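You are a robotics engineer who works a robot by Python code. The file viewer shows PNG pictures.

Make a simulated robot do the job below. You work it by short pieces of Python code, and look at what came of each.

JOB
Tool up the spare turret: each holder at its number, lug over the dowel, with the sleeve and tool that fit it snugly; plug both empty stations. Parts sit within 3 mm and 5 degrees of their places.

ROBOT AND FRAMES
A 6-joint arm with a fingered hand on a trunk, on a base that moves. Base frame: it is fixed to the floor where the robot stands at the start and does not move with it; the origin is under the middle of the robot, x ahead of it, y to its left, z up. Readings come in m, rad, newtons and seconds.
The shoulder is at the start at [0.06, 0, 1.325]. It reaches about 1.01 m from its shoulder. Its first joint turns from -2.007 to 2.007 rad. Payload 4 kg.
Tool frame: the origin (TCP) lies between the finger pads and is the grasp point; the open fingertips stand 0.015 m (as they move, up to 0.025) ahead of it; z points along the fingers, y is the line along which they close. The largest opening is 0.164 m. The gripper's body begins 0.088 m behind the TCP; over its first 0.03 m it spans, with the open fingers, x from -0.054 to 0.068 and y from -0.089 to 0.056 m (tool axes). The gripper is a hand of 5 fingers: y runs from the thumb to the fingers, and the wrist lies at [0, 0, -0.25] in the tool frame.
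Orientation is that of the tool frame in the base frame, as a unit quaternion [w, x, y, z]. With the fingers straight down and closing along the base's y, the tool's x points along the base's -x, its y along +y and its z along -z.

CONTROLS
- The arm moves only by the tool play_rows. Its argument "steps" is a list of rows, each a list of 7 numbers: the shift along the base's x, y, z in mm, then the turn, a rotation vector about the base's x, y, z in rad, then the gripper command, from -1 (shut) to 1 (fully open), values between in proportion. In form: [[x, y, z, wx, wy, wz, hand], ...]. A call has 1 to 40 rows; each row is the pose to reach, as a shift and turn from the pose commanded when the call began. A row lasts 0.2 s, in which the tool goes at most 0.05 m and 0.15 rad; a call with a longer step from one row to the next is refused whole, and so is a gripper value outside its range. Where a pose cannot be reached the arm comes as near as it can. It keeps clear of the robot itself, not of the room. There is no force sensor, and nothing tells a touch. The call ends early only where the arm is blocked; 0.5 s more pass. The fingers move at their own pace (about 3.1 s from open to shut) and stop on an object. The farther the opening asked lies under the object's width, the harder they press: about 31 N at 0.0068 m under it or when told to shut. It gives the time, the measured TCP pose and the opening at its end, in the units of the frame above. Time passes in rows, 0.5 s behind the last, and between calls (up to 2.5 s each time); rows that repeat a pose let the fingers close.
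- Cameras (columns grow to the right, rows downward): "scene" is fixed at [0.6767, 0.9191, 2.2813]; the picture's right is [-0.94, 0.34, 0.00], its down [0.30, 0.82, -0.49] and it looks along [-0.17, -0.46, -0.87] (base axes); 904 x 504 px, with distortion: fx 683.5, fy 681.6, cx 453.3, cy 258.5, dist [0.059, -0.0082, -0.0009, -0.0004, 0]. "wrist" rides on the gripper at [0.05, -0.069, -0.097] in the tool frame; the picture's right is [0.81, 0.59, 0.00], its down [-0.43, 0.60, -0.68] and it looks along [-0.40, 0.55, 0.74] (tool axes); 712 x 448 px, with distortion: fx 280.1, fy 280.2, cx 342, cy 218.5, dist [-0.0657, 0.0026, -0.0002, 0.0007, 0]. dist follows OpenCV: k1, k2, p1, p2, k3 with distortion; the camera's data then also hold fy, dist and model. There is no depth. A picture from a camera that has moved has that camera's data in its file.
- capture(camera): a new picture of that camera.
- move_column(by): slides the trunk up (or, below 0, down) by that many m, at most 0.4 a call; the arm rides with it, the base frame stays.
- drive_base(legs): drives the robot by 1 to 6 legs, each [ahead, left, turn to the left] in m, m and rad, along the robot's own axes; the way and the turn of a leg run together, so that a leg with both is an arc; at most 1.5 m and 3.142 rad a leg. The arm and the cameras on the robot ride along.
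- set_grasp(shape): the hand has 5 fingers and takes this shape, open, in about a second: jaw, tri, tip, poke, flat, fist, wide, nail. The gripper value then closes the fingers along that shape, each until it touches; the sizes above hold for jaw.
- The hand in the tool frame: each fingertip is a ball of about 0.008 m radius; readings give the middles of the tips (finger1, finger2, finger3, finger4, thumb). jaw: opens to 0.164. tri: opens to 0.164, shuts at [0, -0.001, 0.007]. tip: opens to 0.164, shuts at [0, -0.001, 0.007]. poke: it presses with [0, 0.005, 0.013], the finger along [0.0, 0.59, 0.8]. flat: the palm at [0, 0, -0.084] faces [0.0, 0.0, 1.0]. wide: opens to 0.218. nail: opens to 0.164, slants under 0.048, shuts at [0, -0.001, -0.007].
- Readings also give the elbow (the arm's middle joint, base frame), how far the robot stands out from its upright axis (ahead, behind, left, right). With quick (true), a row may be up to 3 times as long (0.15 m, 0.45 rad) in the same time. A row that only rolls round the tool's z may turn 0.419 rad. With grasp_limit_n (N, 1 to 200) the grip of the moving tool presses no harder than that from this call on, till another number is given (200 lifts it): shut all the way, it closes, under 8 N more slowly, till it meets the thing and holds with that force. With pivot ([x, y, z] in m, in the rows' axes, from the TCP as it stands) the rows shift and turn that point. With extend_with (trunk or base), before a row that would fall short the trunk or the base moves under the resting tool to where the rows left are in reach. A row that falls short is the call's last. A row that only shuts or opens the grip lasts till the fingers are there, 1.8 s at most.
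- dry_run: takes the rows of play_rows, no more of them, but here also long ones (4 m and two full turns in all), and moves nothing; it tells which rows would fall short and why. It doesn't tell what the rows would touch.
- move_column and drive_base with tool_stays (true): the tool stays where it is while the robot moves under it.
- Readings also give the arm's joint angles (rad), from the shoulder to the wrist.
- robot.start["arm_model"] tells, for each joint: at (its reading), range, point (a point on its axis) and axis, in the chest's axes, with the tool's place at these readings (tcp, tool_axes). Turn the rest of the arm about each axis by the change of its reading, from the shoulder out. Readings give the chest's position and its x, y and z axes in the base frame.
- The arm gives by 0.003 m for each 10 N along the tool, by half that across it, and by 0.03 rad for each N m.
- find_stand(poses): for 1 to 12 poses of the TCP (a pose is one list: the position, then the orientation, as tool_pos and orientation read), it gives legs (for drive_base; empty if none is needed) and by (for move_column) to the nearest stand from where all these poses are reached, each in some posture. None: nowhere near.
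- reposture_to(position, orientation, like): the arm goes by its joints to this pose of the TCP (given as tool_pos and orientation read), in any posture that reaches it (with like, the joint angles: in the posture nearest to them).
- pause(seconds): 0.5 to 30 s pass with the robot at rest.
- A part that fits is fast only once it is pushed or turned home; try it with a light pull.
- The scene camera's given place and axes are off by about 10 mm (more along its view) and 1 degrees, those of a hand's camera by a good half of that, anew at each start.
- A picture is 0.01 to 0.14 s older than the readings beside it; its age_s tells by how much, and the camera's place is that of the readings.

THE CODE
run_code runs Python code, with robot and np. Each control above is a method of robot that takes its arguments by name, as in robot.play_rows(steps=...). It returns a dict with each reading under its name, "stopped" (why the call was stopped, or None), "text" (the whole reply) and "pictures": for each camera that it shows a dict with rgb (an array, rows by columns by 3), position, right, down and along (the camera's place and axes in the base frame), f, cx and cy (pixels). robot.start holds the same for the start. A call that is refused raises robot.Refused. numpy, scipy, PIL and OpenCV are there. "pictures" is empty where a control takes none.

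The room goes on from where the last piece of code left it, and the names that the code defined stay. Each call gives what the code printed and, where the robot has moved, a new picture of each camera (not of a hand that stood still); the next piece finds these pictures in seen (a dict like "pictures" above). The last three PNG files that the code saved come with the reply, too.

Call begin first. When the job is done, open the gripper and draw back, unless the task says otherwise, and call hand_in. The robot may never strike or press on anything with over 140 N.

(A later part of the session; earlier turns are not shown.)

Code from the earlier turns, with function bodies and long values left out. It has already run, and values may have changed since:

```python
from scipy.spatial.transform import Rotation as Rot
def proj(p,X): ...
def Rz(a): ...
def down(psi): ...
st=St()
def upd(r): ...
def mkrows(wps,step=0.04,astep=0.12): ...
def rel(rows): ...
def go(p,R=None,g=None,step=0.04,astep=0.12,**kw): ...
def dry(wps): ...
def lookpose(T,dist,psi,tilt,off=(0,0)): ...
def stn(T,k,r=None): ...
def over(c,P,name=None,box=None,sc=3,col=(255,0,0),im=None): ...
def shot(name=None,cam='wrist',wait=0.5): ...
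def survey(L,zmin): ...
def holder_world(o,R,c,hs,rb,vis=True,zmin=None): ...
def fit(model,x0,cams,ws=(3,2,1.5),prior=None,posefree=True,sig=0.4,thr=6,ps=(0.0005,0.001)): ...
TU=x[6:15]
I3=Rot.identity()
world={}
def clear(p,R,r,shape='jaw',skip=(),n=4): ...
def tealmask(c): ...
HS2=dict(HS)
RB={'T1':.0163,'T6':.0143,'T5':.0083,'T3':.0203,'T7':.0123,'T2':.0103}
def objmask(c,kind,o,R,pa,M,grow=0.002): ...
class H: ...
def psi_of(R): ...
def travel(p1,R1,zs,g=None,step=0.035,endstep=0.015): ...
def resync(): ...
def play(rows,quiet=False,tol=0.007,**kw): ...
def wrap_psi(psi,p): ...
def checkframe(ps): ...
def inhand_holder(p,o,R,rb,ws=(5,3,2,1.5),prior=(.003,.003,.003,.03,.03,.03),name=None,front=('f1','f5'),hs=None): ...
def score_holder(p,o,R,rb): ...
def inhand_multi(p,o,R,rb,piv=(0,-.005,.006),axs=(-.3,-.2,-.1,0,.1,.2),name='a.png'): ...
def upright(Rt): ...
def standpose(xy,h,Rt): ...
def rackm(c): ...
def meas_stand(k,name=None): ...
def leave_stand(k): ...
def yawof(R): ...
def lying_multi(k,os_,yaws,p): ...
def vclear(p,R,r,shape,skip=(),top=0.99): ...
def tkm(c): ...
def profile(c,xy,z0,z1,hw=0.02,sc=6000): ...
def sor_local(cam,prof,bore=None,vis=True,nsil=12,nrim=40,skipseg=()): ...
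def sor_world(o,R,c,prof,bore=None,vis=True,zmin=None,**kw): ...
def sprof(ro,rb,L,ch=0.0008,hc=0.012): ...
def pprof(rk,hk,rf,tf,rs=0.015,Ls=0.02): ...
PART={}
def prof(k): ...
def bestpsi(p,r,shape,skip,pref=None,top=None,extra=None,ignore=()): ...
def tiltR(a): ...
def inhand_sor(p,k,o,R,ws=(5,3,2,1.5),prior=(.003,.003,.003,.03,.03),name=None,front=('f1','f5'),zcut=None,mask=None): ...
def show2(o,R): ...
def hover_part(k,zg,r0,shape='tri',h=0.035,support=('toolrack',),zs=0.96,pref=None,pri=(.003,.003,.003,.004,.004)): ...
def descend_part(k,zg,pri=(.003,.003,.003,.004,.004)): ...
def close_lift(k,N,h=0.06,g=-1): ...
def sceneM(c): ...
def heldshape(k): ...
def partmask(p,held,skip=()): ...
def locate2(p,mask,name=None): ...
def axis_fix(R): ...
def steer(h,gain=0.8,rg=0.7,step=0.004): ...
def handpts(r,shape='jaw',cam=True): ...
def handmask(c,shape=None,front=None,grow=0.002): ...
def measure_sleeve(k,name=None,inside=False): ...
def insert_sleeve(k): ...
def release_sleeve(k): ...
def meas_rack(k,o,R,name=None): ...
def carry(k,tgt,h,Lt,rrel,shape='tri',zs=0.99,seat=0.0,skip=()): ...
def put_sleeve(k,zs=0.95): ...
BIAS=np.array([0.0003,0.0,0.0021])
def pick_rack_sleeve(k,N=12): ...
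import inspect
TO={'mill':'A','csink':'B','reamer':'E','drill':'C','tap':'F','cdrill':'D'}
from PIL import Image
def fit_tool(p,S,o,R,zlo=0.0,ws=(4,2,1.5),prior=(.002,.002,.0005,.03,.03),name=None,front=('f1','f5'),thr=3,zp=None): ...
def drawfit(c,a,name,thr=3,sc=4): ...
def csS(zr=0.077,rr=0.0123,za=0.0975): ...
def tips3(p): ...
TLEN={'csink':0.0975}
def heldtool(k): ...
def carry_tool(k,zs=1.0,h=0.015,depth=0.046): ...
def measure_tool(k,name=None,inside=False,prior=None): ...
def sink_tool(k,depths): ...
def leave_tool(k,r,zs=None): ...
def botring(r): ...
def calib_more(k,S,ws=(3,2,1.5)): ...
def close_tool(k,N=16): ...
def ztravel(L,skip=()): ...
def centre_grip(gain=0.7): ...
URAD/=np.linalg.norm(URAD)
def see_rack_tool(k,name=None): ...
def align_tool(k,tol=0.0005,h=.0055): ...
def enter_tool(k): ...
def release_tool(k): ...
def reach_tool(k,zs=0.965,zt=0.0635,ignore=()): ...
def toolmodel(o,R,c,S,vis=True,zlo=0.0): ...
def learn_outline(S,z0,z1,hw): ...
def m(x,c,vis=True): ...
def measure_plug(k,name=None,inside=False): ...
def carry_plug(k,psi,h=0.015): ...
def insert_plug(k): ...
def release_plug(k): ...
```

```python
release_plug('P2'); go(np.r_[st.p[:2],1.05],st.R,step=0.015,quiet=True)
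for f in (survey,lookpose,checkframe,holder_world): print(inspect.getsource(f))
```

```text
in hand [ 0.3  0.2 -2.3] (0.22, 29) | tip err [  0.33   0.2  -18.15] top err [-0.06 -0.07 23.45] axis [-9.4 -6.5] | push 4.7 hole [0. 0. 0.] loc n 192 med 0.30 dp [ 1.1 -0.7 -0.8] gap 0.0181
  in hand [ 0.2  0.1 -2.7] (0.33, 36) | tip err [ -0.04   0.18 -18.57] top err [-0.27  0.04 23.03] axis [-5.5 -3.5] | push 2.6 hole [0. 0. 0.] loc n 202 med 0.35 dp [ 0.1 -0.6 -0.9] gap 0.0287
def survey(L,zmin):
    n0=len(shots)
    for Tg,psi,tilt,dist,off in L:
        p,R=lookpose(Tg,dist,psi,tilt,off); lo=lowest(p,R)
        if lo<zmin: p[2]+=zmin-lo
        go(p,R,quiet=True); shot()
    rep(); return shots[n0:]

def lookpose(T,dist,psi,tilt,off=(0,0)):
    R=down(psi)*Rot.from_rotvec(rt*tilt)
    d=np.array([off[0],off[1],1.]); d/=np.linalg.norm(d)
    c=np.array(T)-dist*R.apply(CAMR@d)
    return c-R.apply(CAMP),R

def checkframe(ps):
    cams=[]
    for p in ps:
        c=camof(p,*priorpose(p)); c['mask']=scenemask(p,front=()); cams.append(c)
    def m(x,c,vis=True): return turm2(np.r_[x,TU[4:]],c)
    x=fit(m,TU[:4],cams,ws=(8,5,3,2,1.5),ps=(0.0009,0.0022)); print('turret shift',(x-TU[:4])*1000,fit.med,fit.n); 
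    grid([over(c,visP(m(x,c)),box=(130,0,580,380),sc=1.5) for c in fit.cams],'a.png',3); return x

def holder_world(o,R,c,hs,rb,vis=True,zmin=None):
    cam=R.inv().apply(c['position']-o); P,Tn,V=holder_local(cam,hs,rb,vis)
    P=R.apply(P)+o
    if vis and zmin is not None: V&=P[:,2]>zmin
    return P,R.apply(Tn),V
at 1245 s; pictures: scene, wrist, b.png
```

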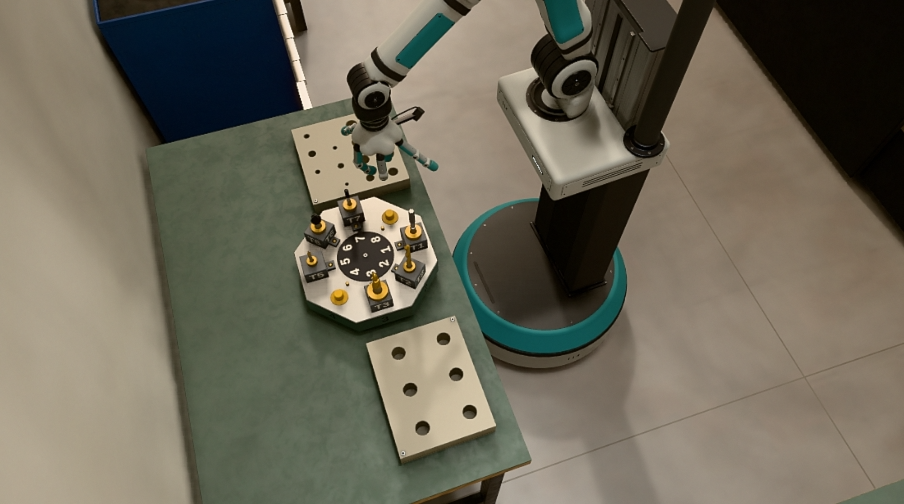

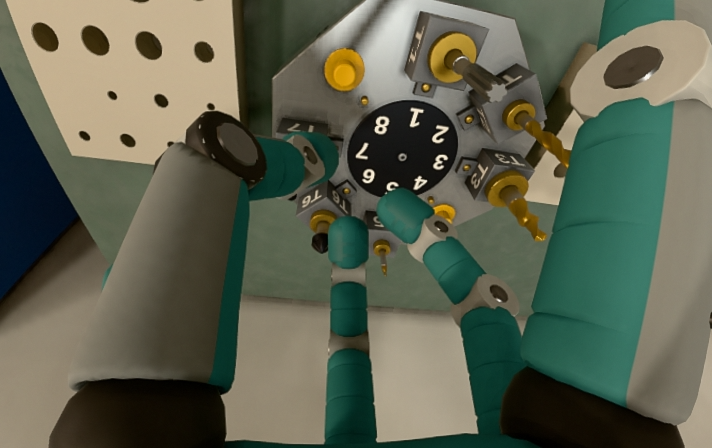

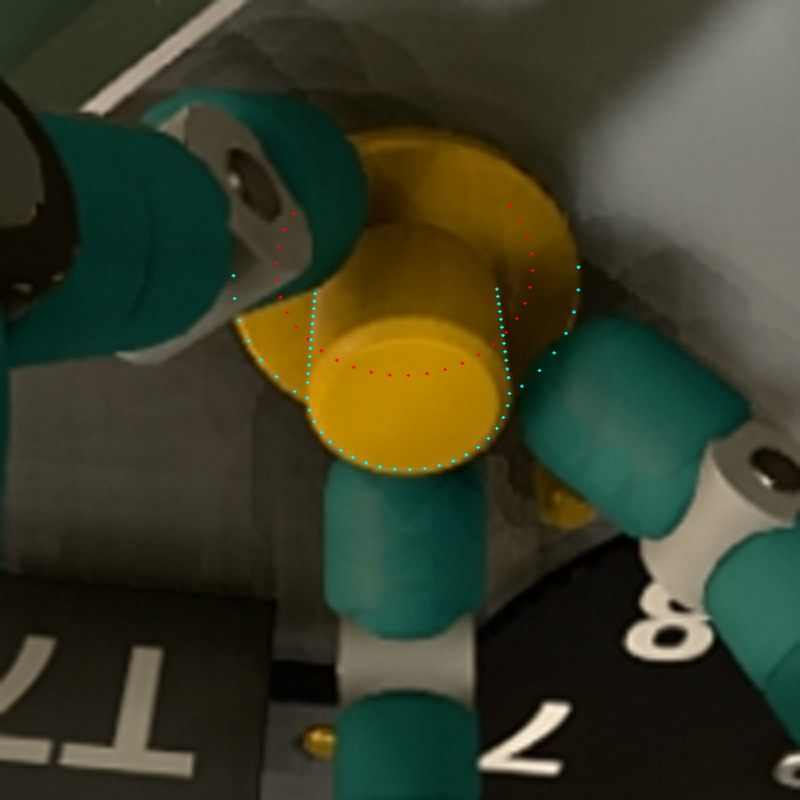

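```python
upd(robot.set_grasp(shape='wide')); st.g=1
FV=[]
for psi in (-0.9,0.35,-2.1,-3.2,-3.9):
    Rg=down(psi); u=Rg.apply(URAD); pt=np.r_[(TU[:3]+u*0.125)[:2],1.035]
    mid=-1.571+np.arctan2(pt[1],pt[0]-.06); cl=clear(pt,Rg,0.1,'wide',(),1); print(psi,pt.round(3),'q7 %.2f'%(mid-psi),cl)
    if abs(mid-psi)>2.75: continue
    travel(pt-BIAS,Rg,1.035,step=0.03); FV.append(shot())
Image.fromarray(np.vstack([np.hstack([q['rgb'] for q in FV[:2]]),np.hstack([q['rgb'] for q in FV[2:4]])])).save('a.png')
```

```text
-0.9 [0.457 0.079 1.035] q7 -0.48 [(64.3, 'drill', 'f2t')]
0.35 [ 0.548 -0.036  1.035] q7 -1.99 [(85.1, 'reamer', 'f2t')]
-2.1 [0.531 0.199 1.035] q7 0.93 [(72.6, 'reamer', 'f4t')]
-3.2 [0.661 0.181 1.035] q7 1.92 [(82.0, 'mill', 'f4t')]
-3.9 [0.705 0.107 1.035] q7 2.49 [(91.5, 'mill', 'f4t')]
at 1261 s; pictures: scene, wrist, a.png
```

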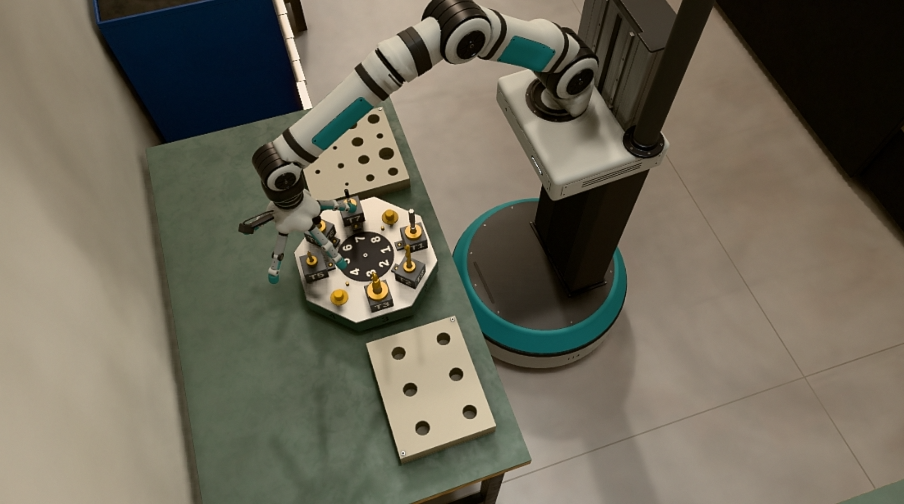

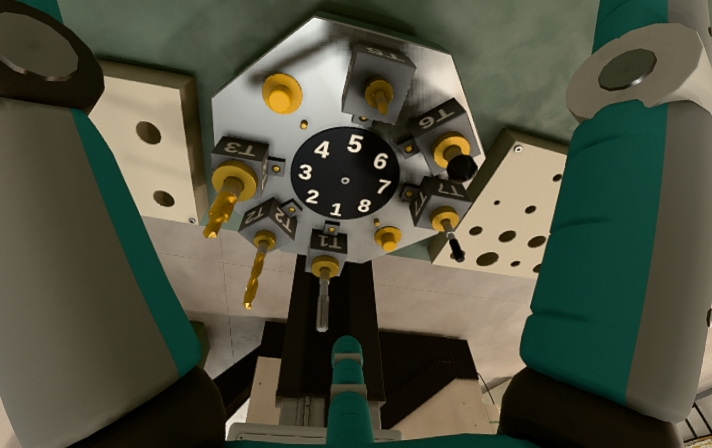

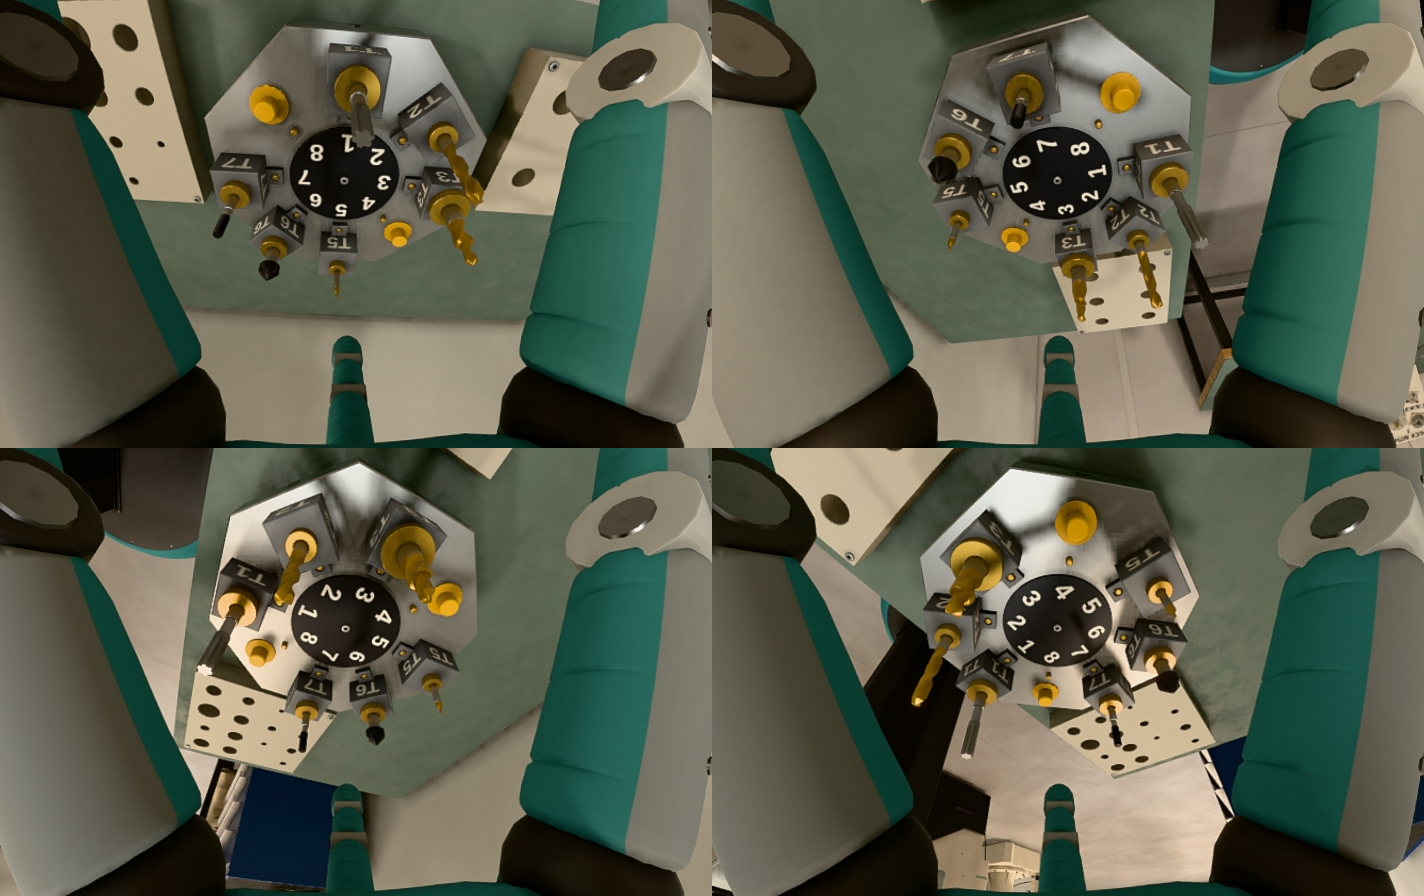

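```python
cams=[]
for p in FV:
    mask=partmask(p,None); tp,tR,c=locate2(p,mask); print(H.loc); c=dict(c); c['p']=p; cams.append(c)
def withmask(skip):
    out=[]
    for c in cams:
        d=dict(c); M=(handmask(c['p'])|tealmask(c['p'])).astype(np.uint8)
        for k,v in world.items():
            if k not in skip and v[0]=='cyl': objmask(c,*v,M,0.001)
        d['mask']=M.astype(bool); out.append(d)
    return out
for j in('T1','T2','T3','T5','T6','T7'):
    i=int(j[1]); s=stn(TU,i); R0=Rz(np.arctan2(*(TU[:2]-s[:2])[::-1]))
    def m(x,c,vis=True): return holder_world(x[:3],Rot.from_rotvec(x[3:6])*R0,c,HS2,RB[j],vis,zmin=0.83)
    x=fit(m,np.r_[s,0,0,0],withmask(()),ws=(3,2,1.5),prior=[.003]*3+[.05]*3,posefree=False,thr=3.5,sig=0.5)
    print(j,'off mm',((x[:3]-s)*1000).round(1),'rot deg',np.degrees(x[3:]).round(1),'med %.2f n %d'%(fit.med,fit.n))
for k in 'ECADBF':
    s=stn(TU,int(PART[k]['to'][1]))+[0,0,.054]
    def m(x,c,vis=True): return sor_world(x[:3],I3,c,prof(k)[:4],None,vis)
    x=fit(m,s,withmask((k,)),ws=(3,2,1.5),prior=[.003]*3,posefree=False,thr=4,sig=0.5); print(k,PART[k]['to'],'off mm',((x-s)*1000).round(1),'med %.2f n %d'%(fit.med,fit.n))
for k in('P1','P2'):
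    s=stn(TU,PART[k]['st'])+[0,0,.0236]
    def m(x,c,vis=True): return sor_world(x[:3],tiltR(x[3:5]),c,prof(k)[:7],None,vis)
    x=fit(m,np.r_[s,0,0],withmask((k,)),ws=(3,2,1.5),prior=[.003]*3+[.05]*2,posefree=False,thr=4,sig=0.5); print(k,'off mm',((x[:3]-s)*1000).round(1),'tilt deg',np.degrees(x[3:]).round(1),'med %.2f n %d'%(fit.med,fit.n))
ims=[]
for k,s in TO.items():
    xy=world[s][1][:2]; ds=sorted(cams,key=lambda c:-np.hypot(*(c['position'][:2]-xy)))
    for c in ds[:2]: ims.append(profile(c,xy,0.86,0.985,hw=0.016,sc=4500))
    print(k,'expected top',round(0.831+TLEN[k],4))
Image.fromarray(np.hstack(ims)).save('a.png')
```

```text
loc n 555 med 0.20 dp [-0.6 -0.4 -0.7]
loc n 602 med 0.29 dp [ 0.8 -0.5  0.1]
loc n 616 med 0.32 dp [0.1 0.  0.2]
loc n 627 med 0.30 dp [ 0.5 -0.6 -0.7]
loc n 645 med 0.20 dp [ 0.9 -0.2  0.3]
T1 off mm [-0.4  0.7  0.3] rot deg [ 0.5  0.2 -0.1] med 0.25 n 619
T2 off mm [-0.   0.4  0.4] rot deg [ 0.4 -0.2 -0.8] med 0.25 n 650
T3 off mm [ 0.1  0.6 -0.1] rot deg [ 0.2 -0.5  0.7] med 0.34 n 540
T5 off mm [-0.1 -0.2 -0.2] rot deg [ 0.4  0.  -0.5] med 0.21 n 645
T6 off mm [ 0.3 -0.5 -0.3] rot deg [0.1 0.1 0.6] med 0.26 n 632
T7 off mm [-0.2 -0.6 -0.2] rot deg [ 0.5  0.1 -0.1] med 0.31 n 656
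E T1 off mm [-0.5  0.4 -0.6] med 0.22 n 275
C T2 off mm [ 0.5  0.4 -0.8] med 0.25 n 268
A T3 off mm [-0.   0.2 -0.5] med 0.33 n 244
D T5 off mm [ 0.3 -0.2 -1.1] med 0.21 n 274
B T6 off mm [ 0.  -0.1 -1.3] med 0.26 n 262
F T7 off mm [ 0.  -0.4 -1. ] med 0.32 n 276
P1 off mm [-0.3 -0.4  0.2] tilt deg [ 1.2 -1.2] med 0.30 n 359
P2 off mm [-0.3 -0.3 -0.4] tilt deg [ 0.8 -0.3] med 0.26 n 391
mill expected top 0.9597
csink expected top 0.9285
reamer expected top 0.9687
drill expected top 0.9737
tap expected top 0.9397
cdrill expected top 0.9237
at 1261 s; pictures: a.png
```

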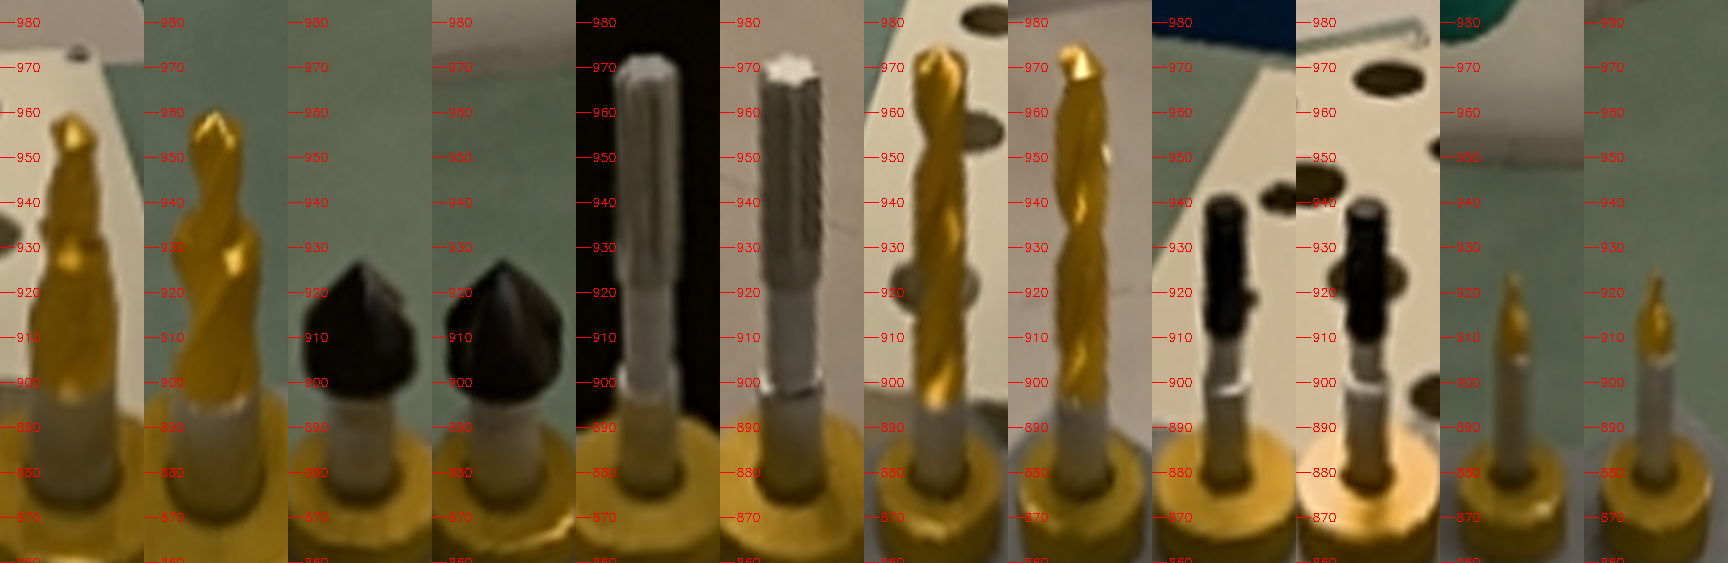

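```python
travel(np.array([0.50,0.05,1.08]),down(-1.5),1.07,step=0.03)
go(np.array([0.36,0.0,1.13]),down(-1.2),1,step=0.03,quiet=True); p=shot(); print(st.mp,p['gap'])
```

```text
NOT REACHED None [85.5699 24.7901 -1.9   ] t: 1264.3
tool_pos: [0.6571, 0.0948, 1.0746]
orientation: [-0.035, 0.935, 0.056, 0.348]
finger_gap: 0.2173
shape: wide
fingertips: [[0.1109, -0.0355, -0.0084], [0.0687, 0.095, -0.0106], [-0.0699, 0.0965, -0.0116], [-0.1111, -0.0357, -0.0104], [0.0001, -0.1174, -0.0126]]
joint angles: [-0.155, 0.274, 0.0, 2.108, 0.042, 0.044, 1.569]
elbow: [0.1883, 0.0166, 1.5284]
out of reach, approached as far as the arm can: row 12 (row 12: the arm can't take that pose from this posture; short by 0.005 m and 0.122 rad)
joints allow a turn about the tool's z of: [1.92, -4.712]
trunk travel left (down, up): [-0.729, 0.261]
robot x, y, heading: [-0.0038, -0.0013, 0.002]
stands out: [0.741, 0.341, 0.308, 0.308]
chest position: [0.0022, -0.0005, 1.202]
chest axes: [[1.0, 0.0024, -0.0012], [-0.0024, 1.0, -0.0011], [0.0012, 0.0011, 1.0]]
Traceback (most recent call last):
  File "code152", line 1, in <module>
    travel(np.array([0.50,0.05,1.08]),down(-1.5),1.07,step=0.03)
    ~~~~~~^^^^^^^^^^^^^^^^^^^^^^^^^^^^^^^^^^^^^^^^^^^^^^^^^^^^^^
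  File "code28", line 16, in travel
    return play(mkrows(W,astep=0.14),quiet=True)
  File "code32", line 17, in play
    print('NOT REACHED',r['stopped'],(st.mp-st.p)*1000,r['text']); resync(); raise RuntimeError('not reached')
                                                                             ^^^^^^^^^^^^^^^^^^^^^^^^^^^^^^^^^
RuntimeError: not reached
at 1265 s; pictures: scene, wrist
```

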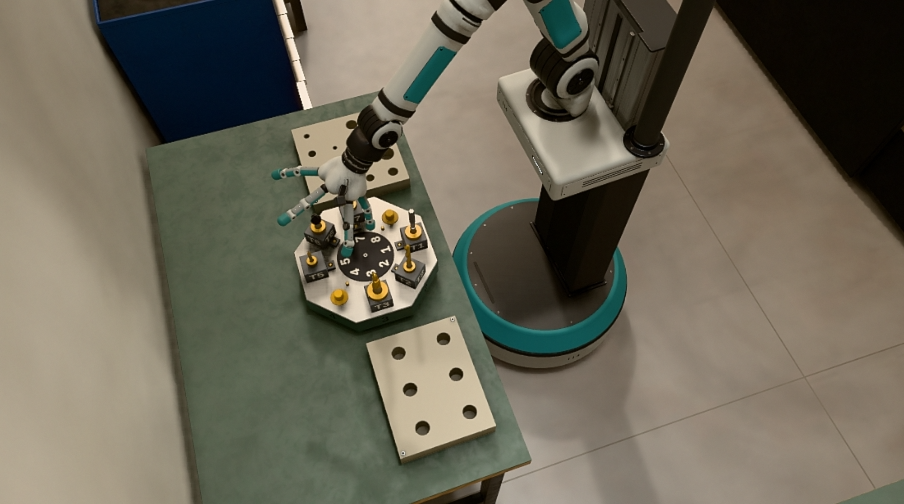

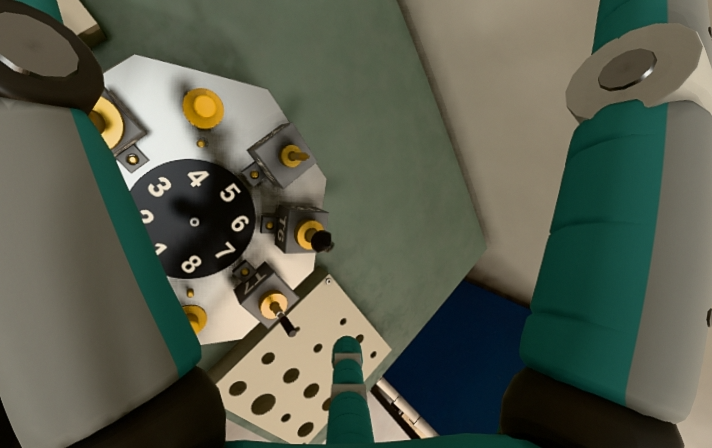

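```python
print(R0.as_matrix().round(2))
print('clearance now',clear(st.mp,st.mR,0.1,'wide',(),4))
```

```text
[[ 0.04 -1.    0.  ]
 [ 1.    0.04  0.  ]
 [ 0.    0.    1.  ]]
clearance now [(78.6, 'drill', 'f4t'), (88.3, 'mill', 'f4t'), (96.3, 'tap', 'f3t'), (102.3, 'reamer', 'f4t')]
at 1265 s; pictures: none, as the robot has not moved
```

```python
R0=Rot.from_matrix(np.diag([-1.,1,-1]))
ps_=wrap_psi(psi_of(st.R),st.p); print(ps_)
W=[(np.array([0.655,0.095,1.085]),down(ps_),1,0.02),(np.array([0.56,0.07,1.09]),down(-2.4),1,0.03),(np.array([0.46,0.03,1.10]),down(-1.6),1,0.03),(np.array([0.36,0.0,1.13]),down(-1.2),1,0.03)]
rows=mkrows(W,astep=0.1); print(len(rows), min(clear(r[0],r[1],0.1,'wide',(),1)[0] for r in rows))
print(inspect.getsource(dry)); print(dry(W))
```

```text
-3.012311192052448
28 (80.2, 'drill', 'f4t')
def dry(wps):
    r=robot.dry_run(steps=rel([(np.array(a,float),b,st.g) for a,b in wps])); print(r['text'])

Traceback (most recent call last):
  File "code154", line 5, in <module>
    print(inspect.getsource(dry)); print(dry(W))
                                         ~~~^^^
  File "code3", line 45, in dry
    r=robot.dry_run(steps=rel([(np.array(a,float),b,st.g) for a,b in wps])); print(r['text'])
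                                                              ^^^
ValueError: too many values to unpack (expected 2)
at 1265 s; pictures: none, as the robot has not moved
```

```python
r=robot.dry_run(steps=rel(rows)); print(r['text'])
```

```text
every row is in reach
fingertips at the last pose, as now bent (base frame): [[0.286, 0.09, 1.14], [0.423, 0.098, 1.141], [0.475, -0.031, 1.141], [0.367, -0.117, 1.141], [0.251, -0.043, 1.144]]
at 1265 s; pictures: scene, wrist
```

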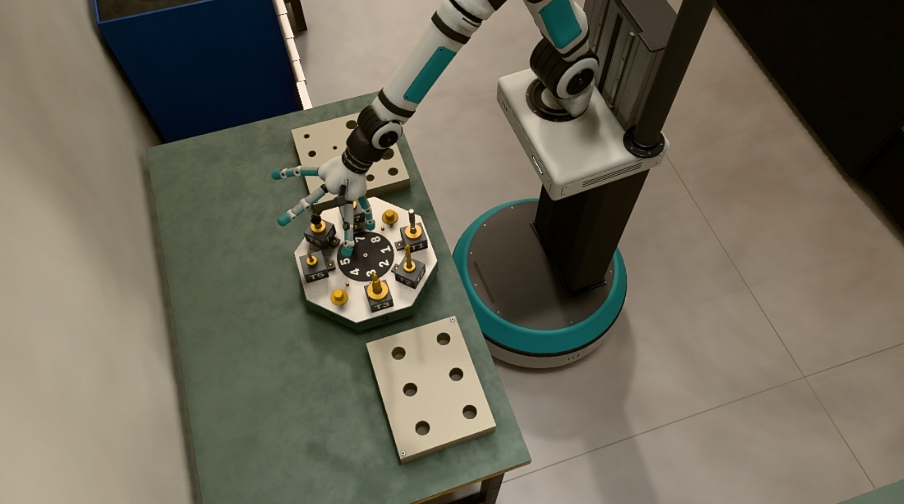

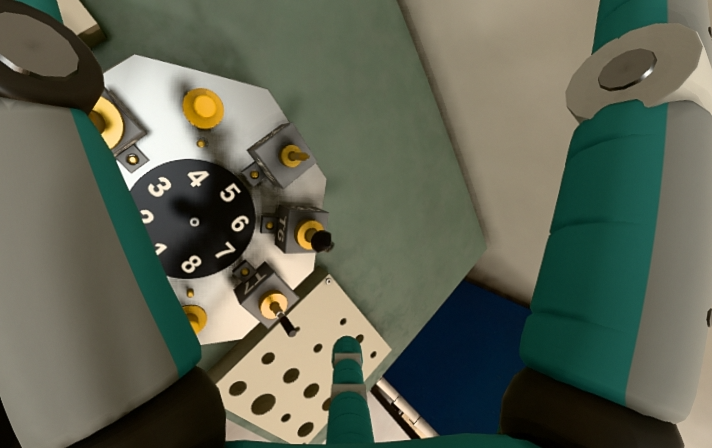

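```python
W[-1]=(np.array([0.41,0.03,1.13]),down(-1.0),1,0.03)
play(mkrows(W,astep=0.1),quiet=True); upd(robot.pause(seconds=2)); p=shot(); print(st.mp,p['gap'],clear(st.mp,st.mR,0.1,'wide',(),1))
tp,tR,c=locate2(p,partmask(p,None)); print(H.loc)
pts=np.array([np.r_[world[k][1]] for k in list(TO)+['P1','P2']]); uv=proj(c,TU[:3])[0]; over(c,pts,'a.png',box=(uv[0]-150,uv[1]-125,uv[0]+150,uv[1]+125),sc=4)
```

```text
[0.4092 0.0296 1.1304] 0.2173 [(166.3, 'drill', 'f2t')]
loc n 574 med 0.21 dp [ 0.1 -0.  -0.4]
at 1274 s; pictures: scene, wrist, a.png
```

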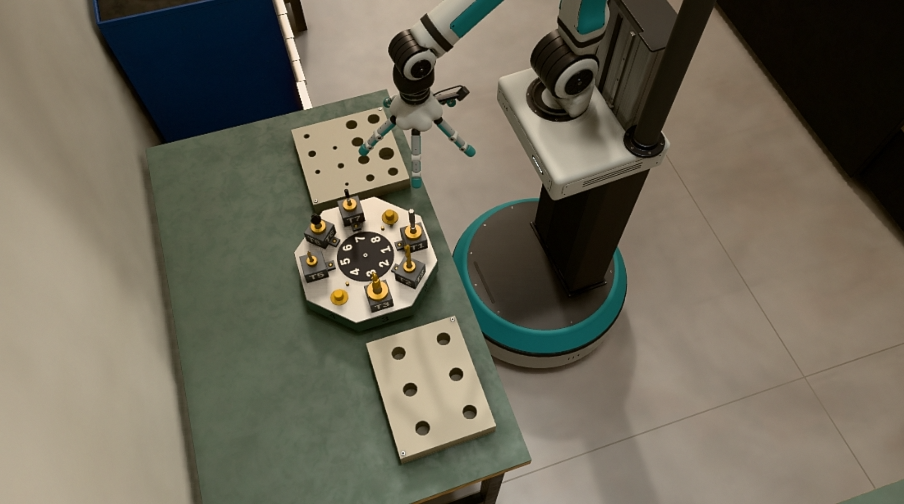

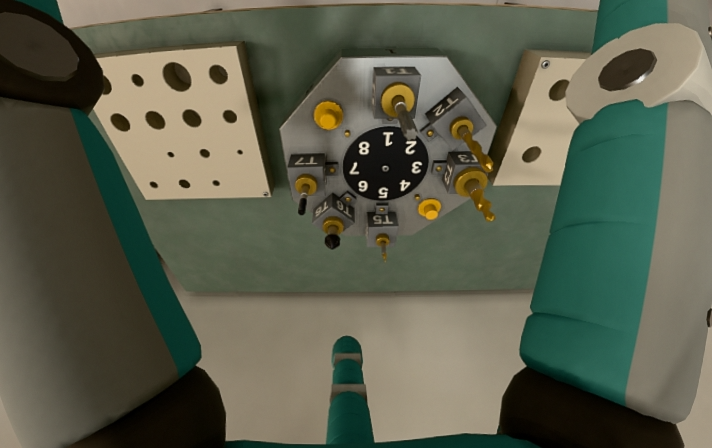

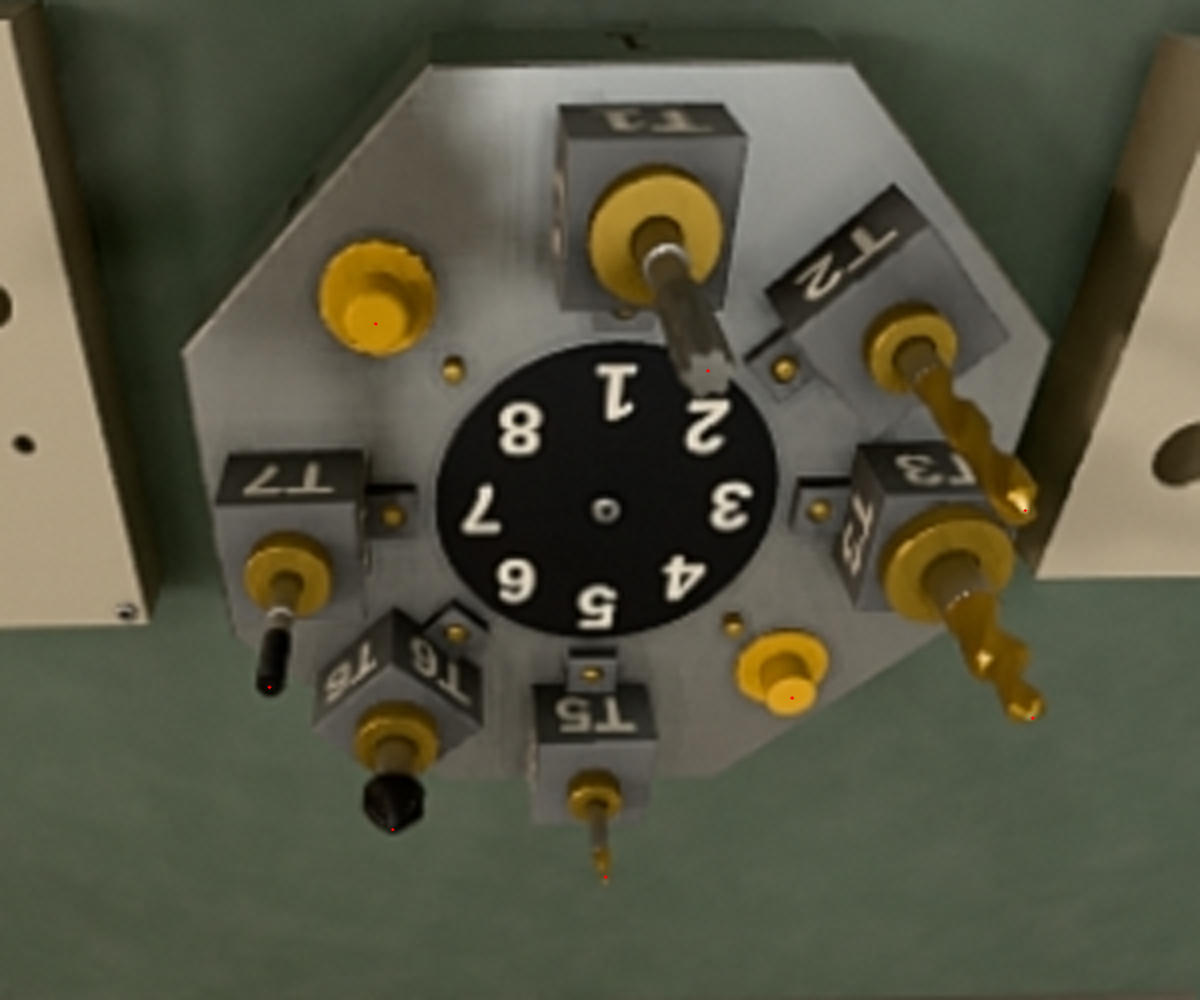

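Request:
hand_in()

```text
Handed in.
```

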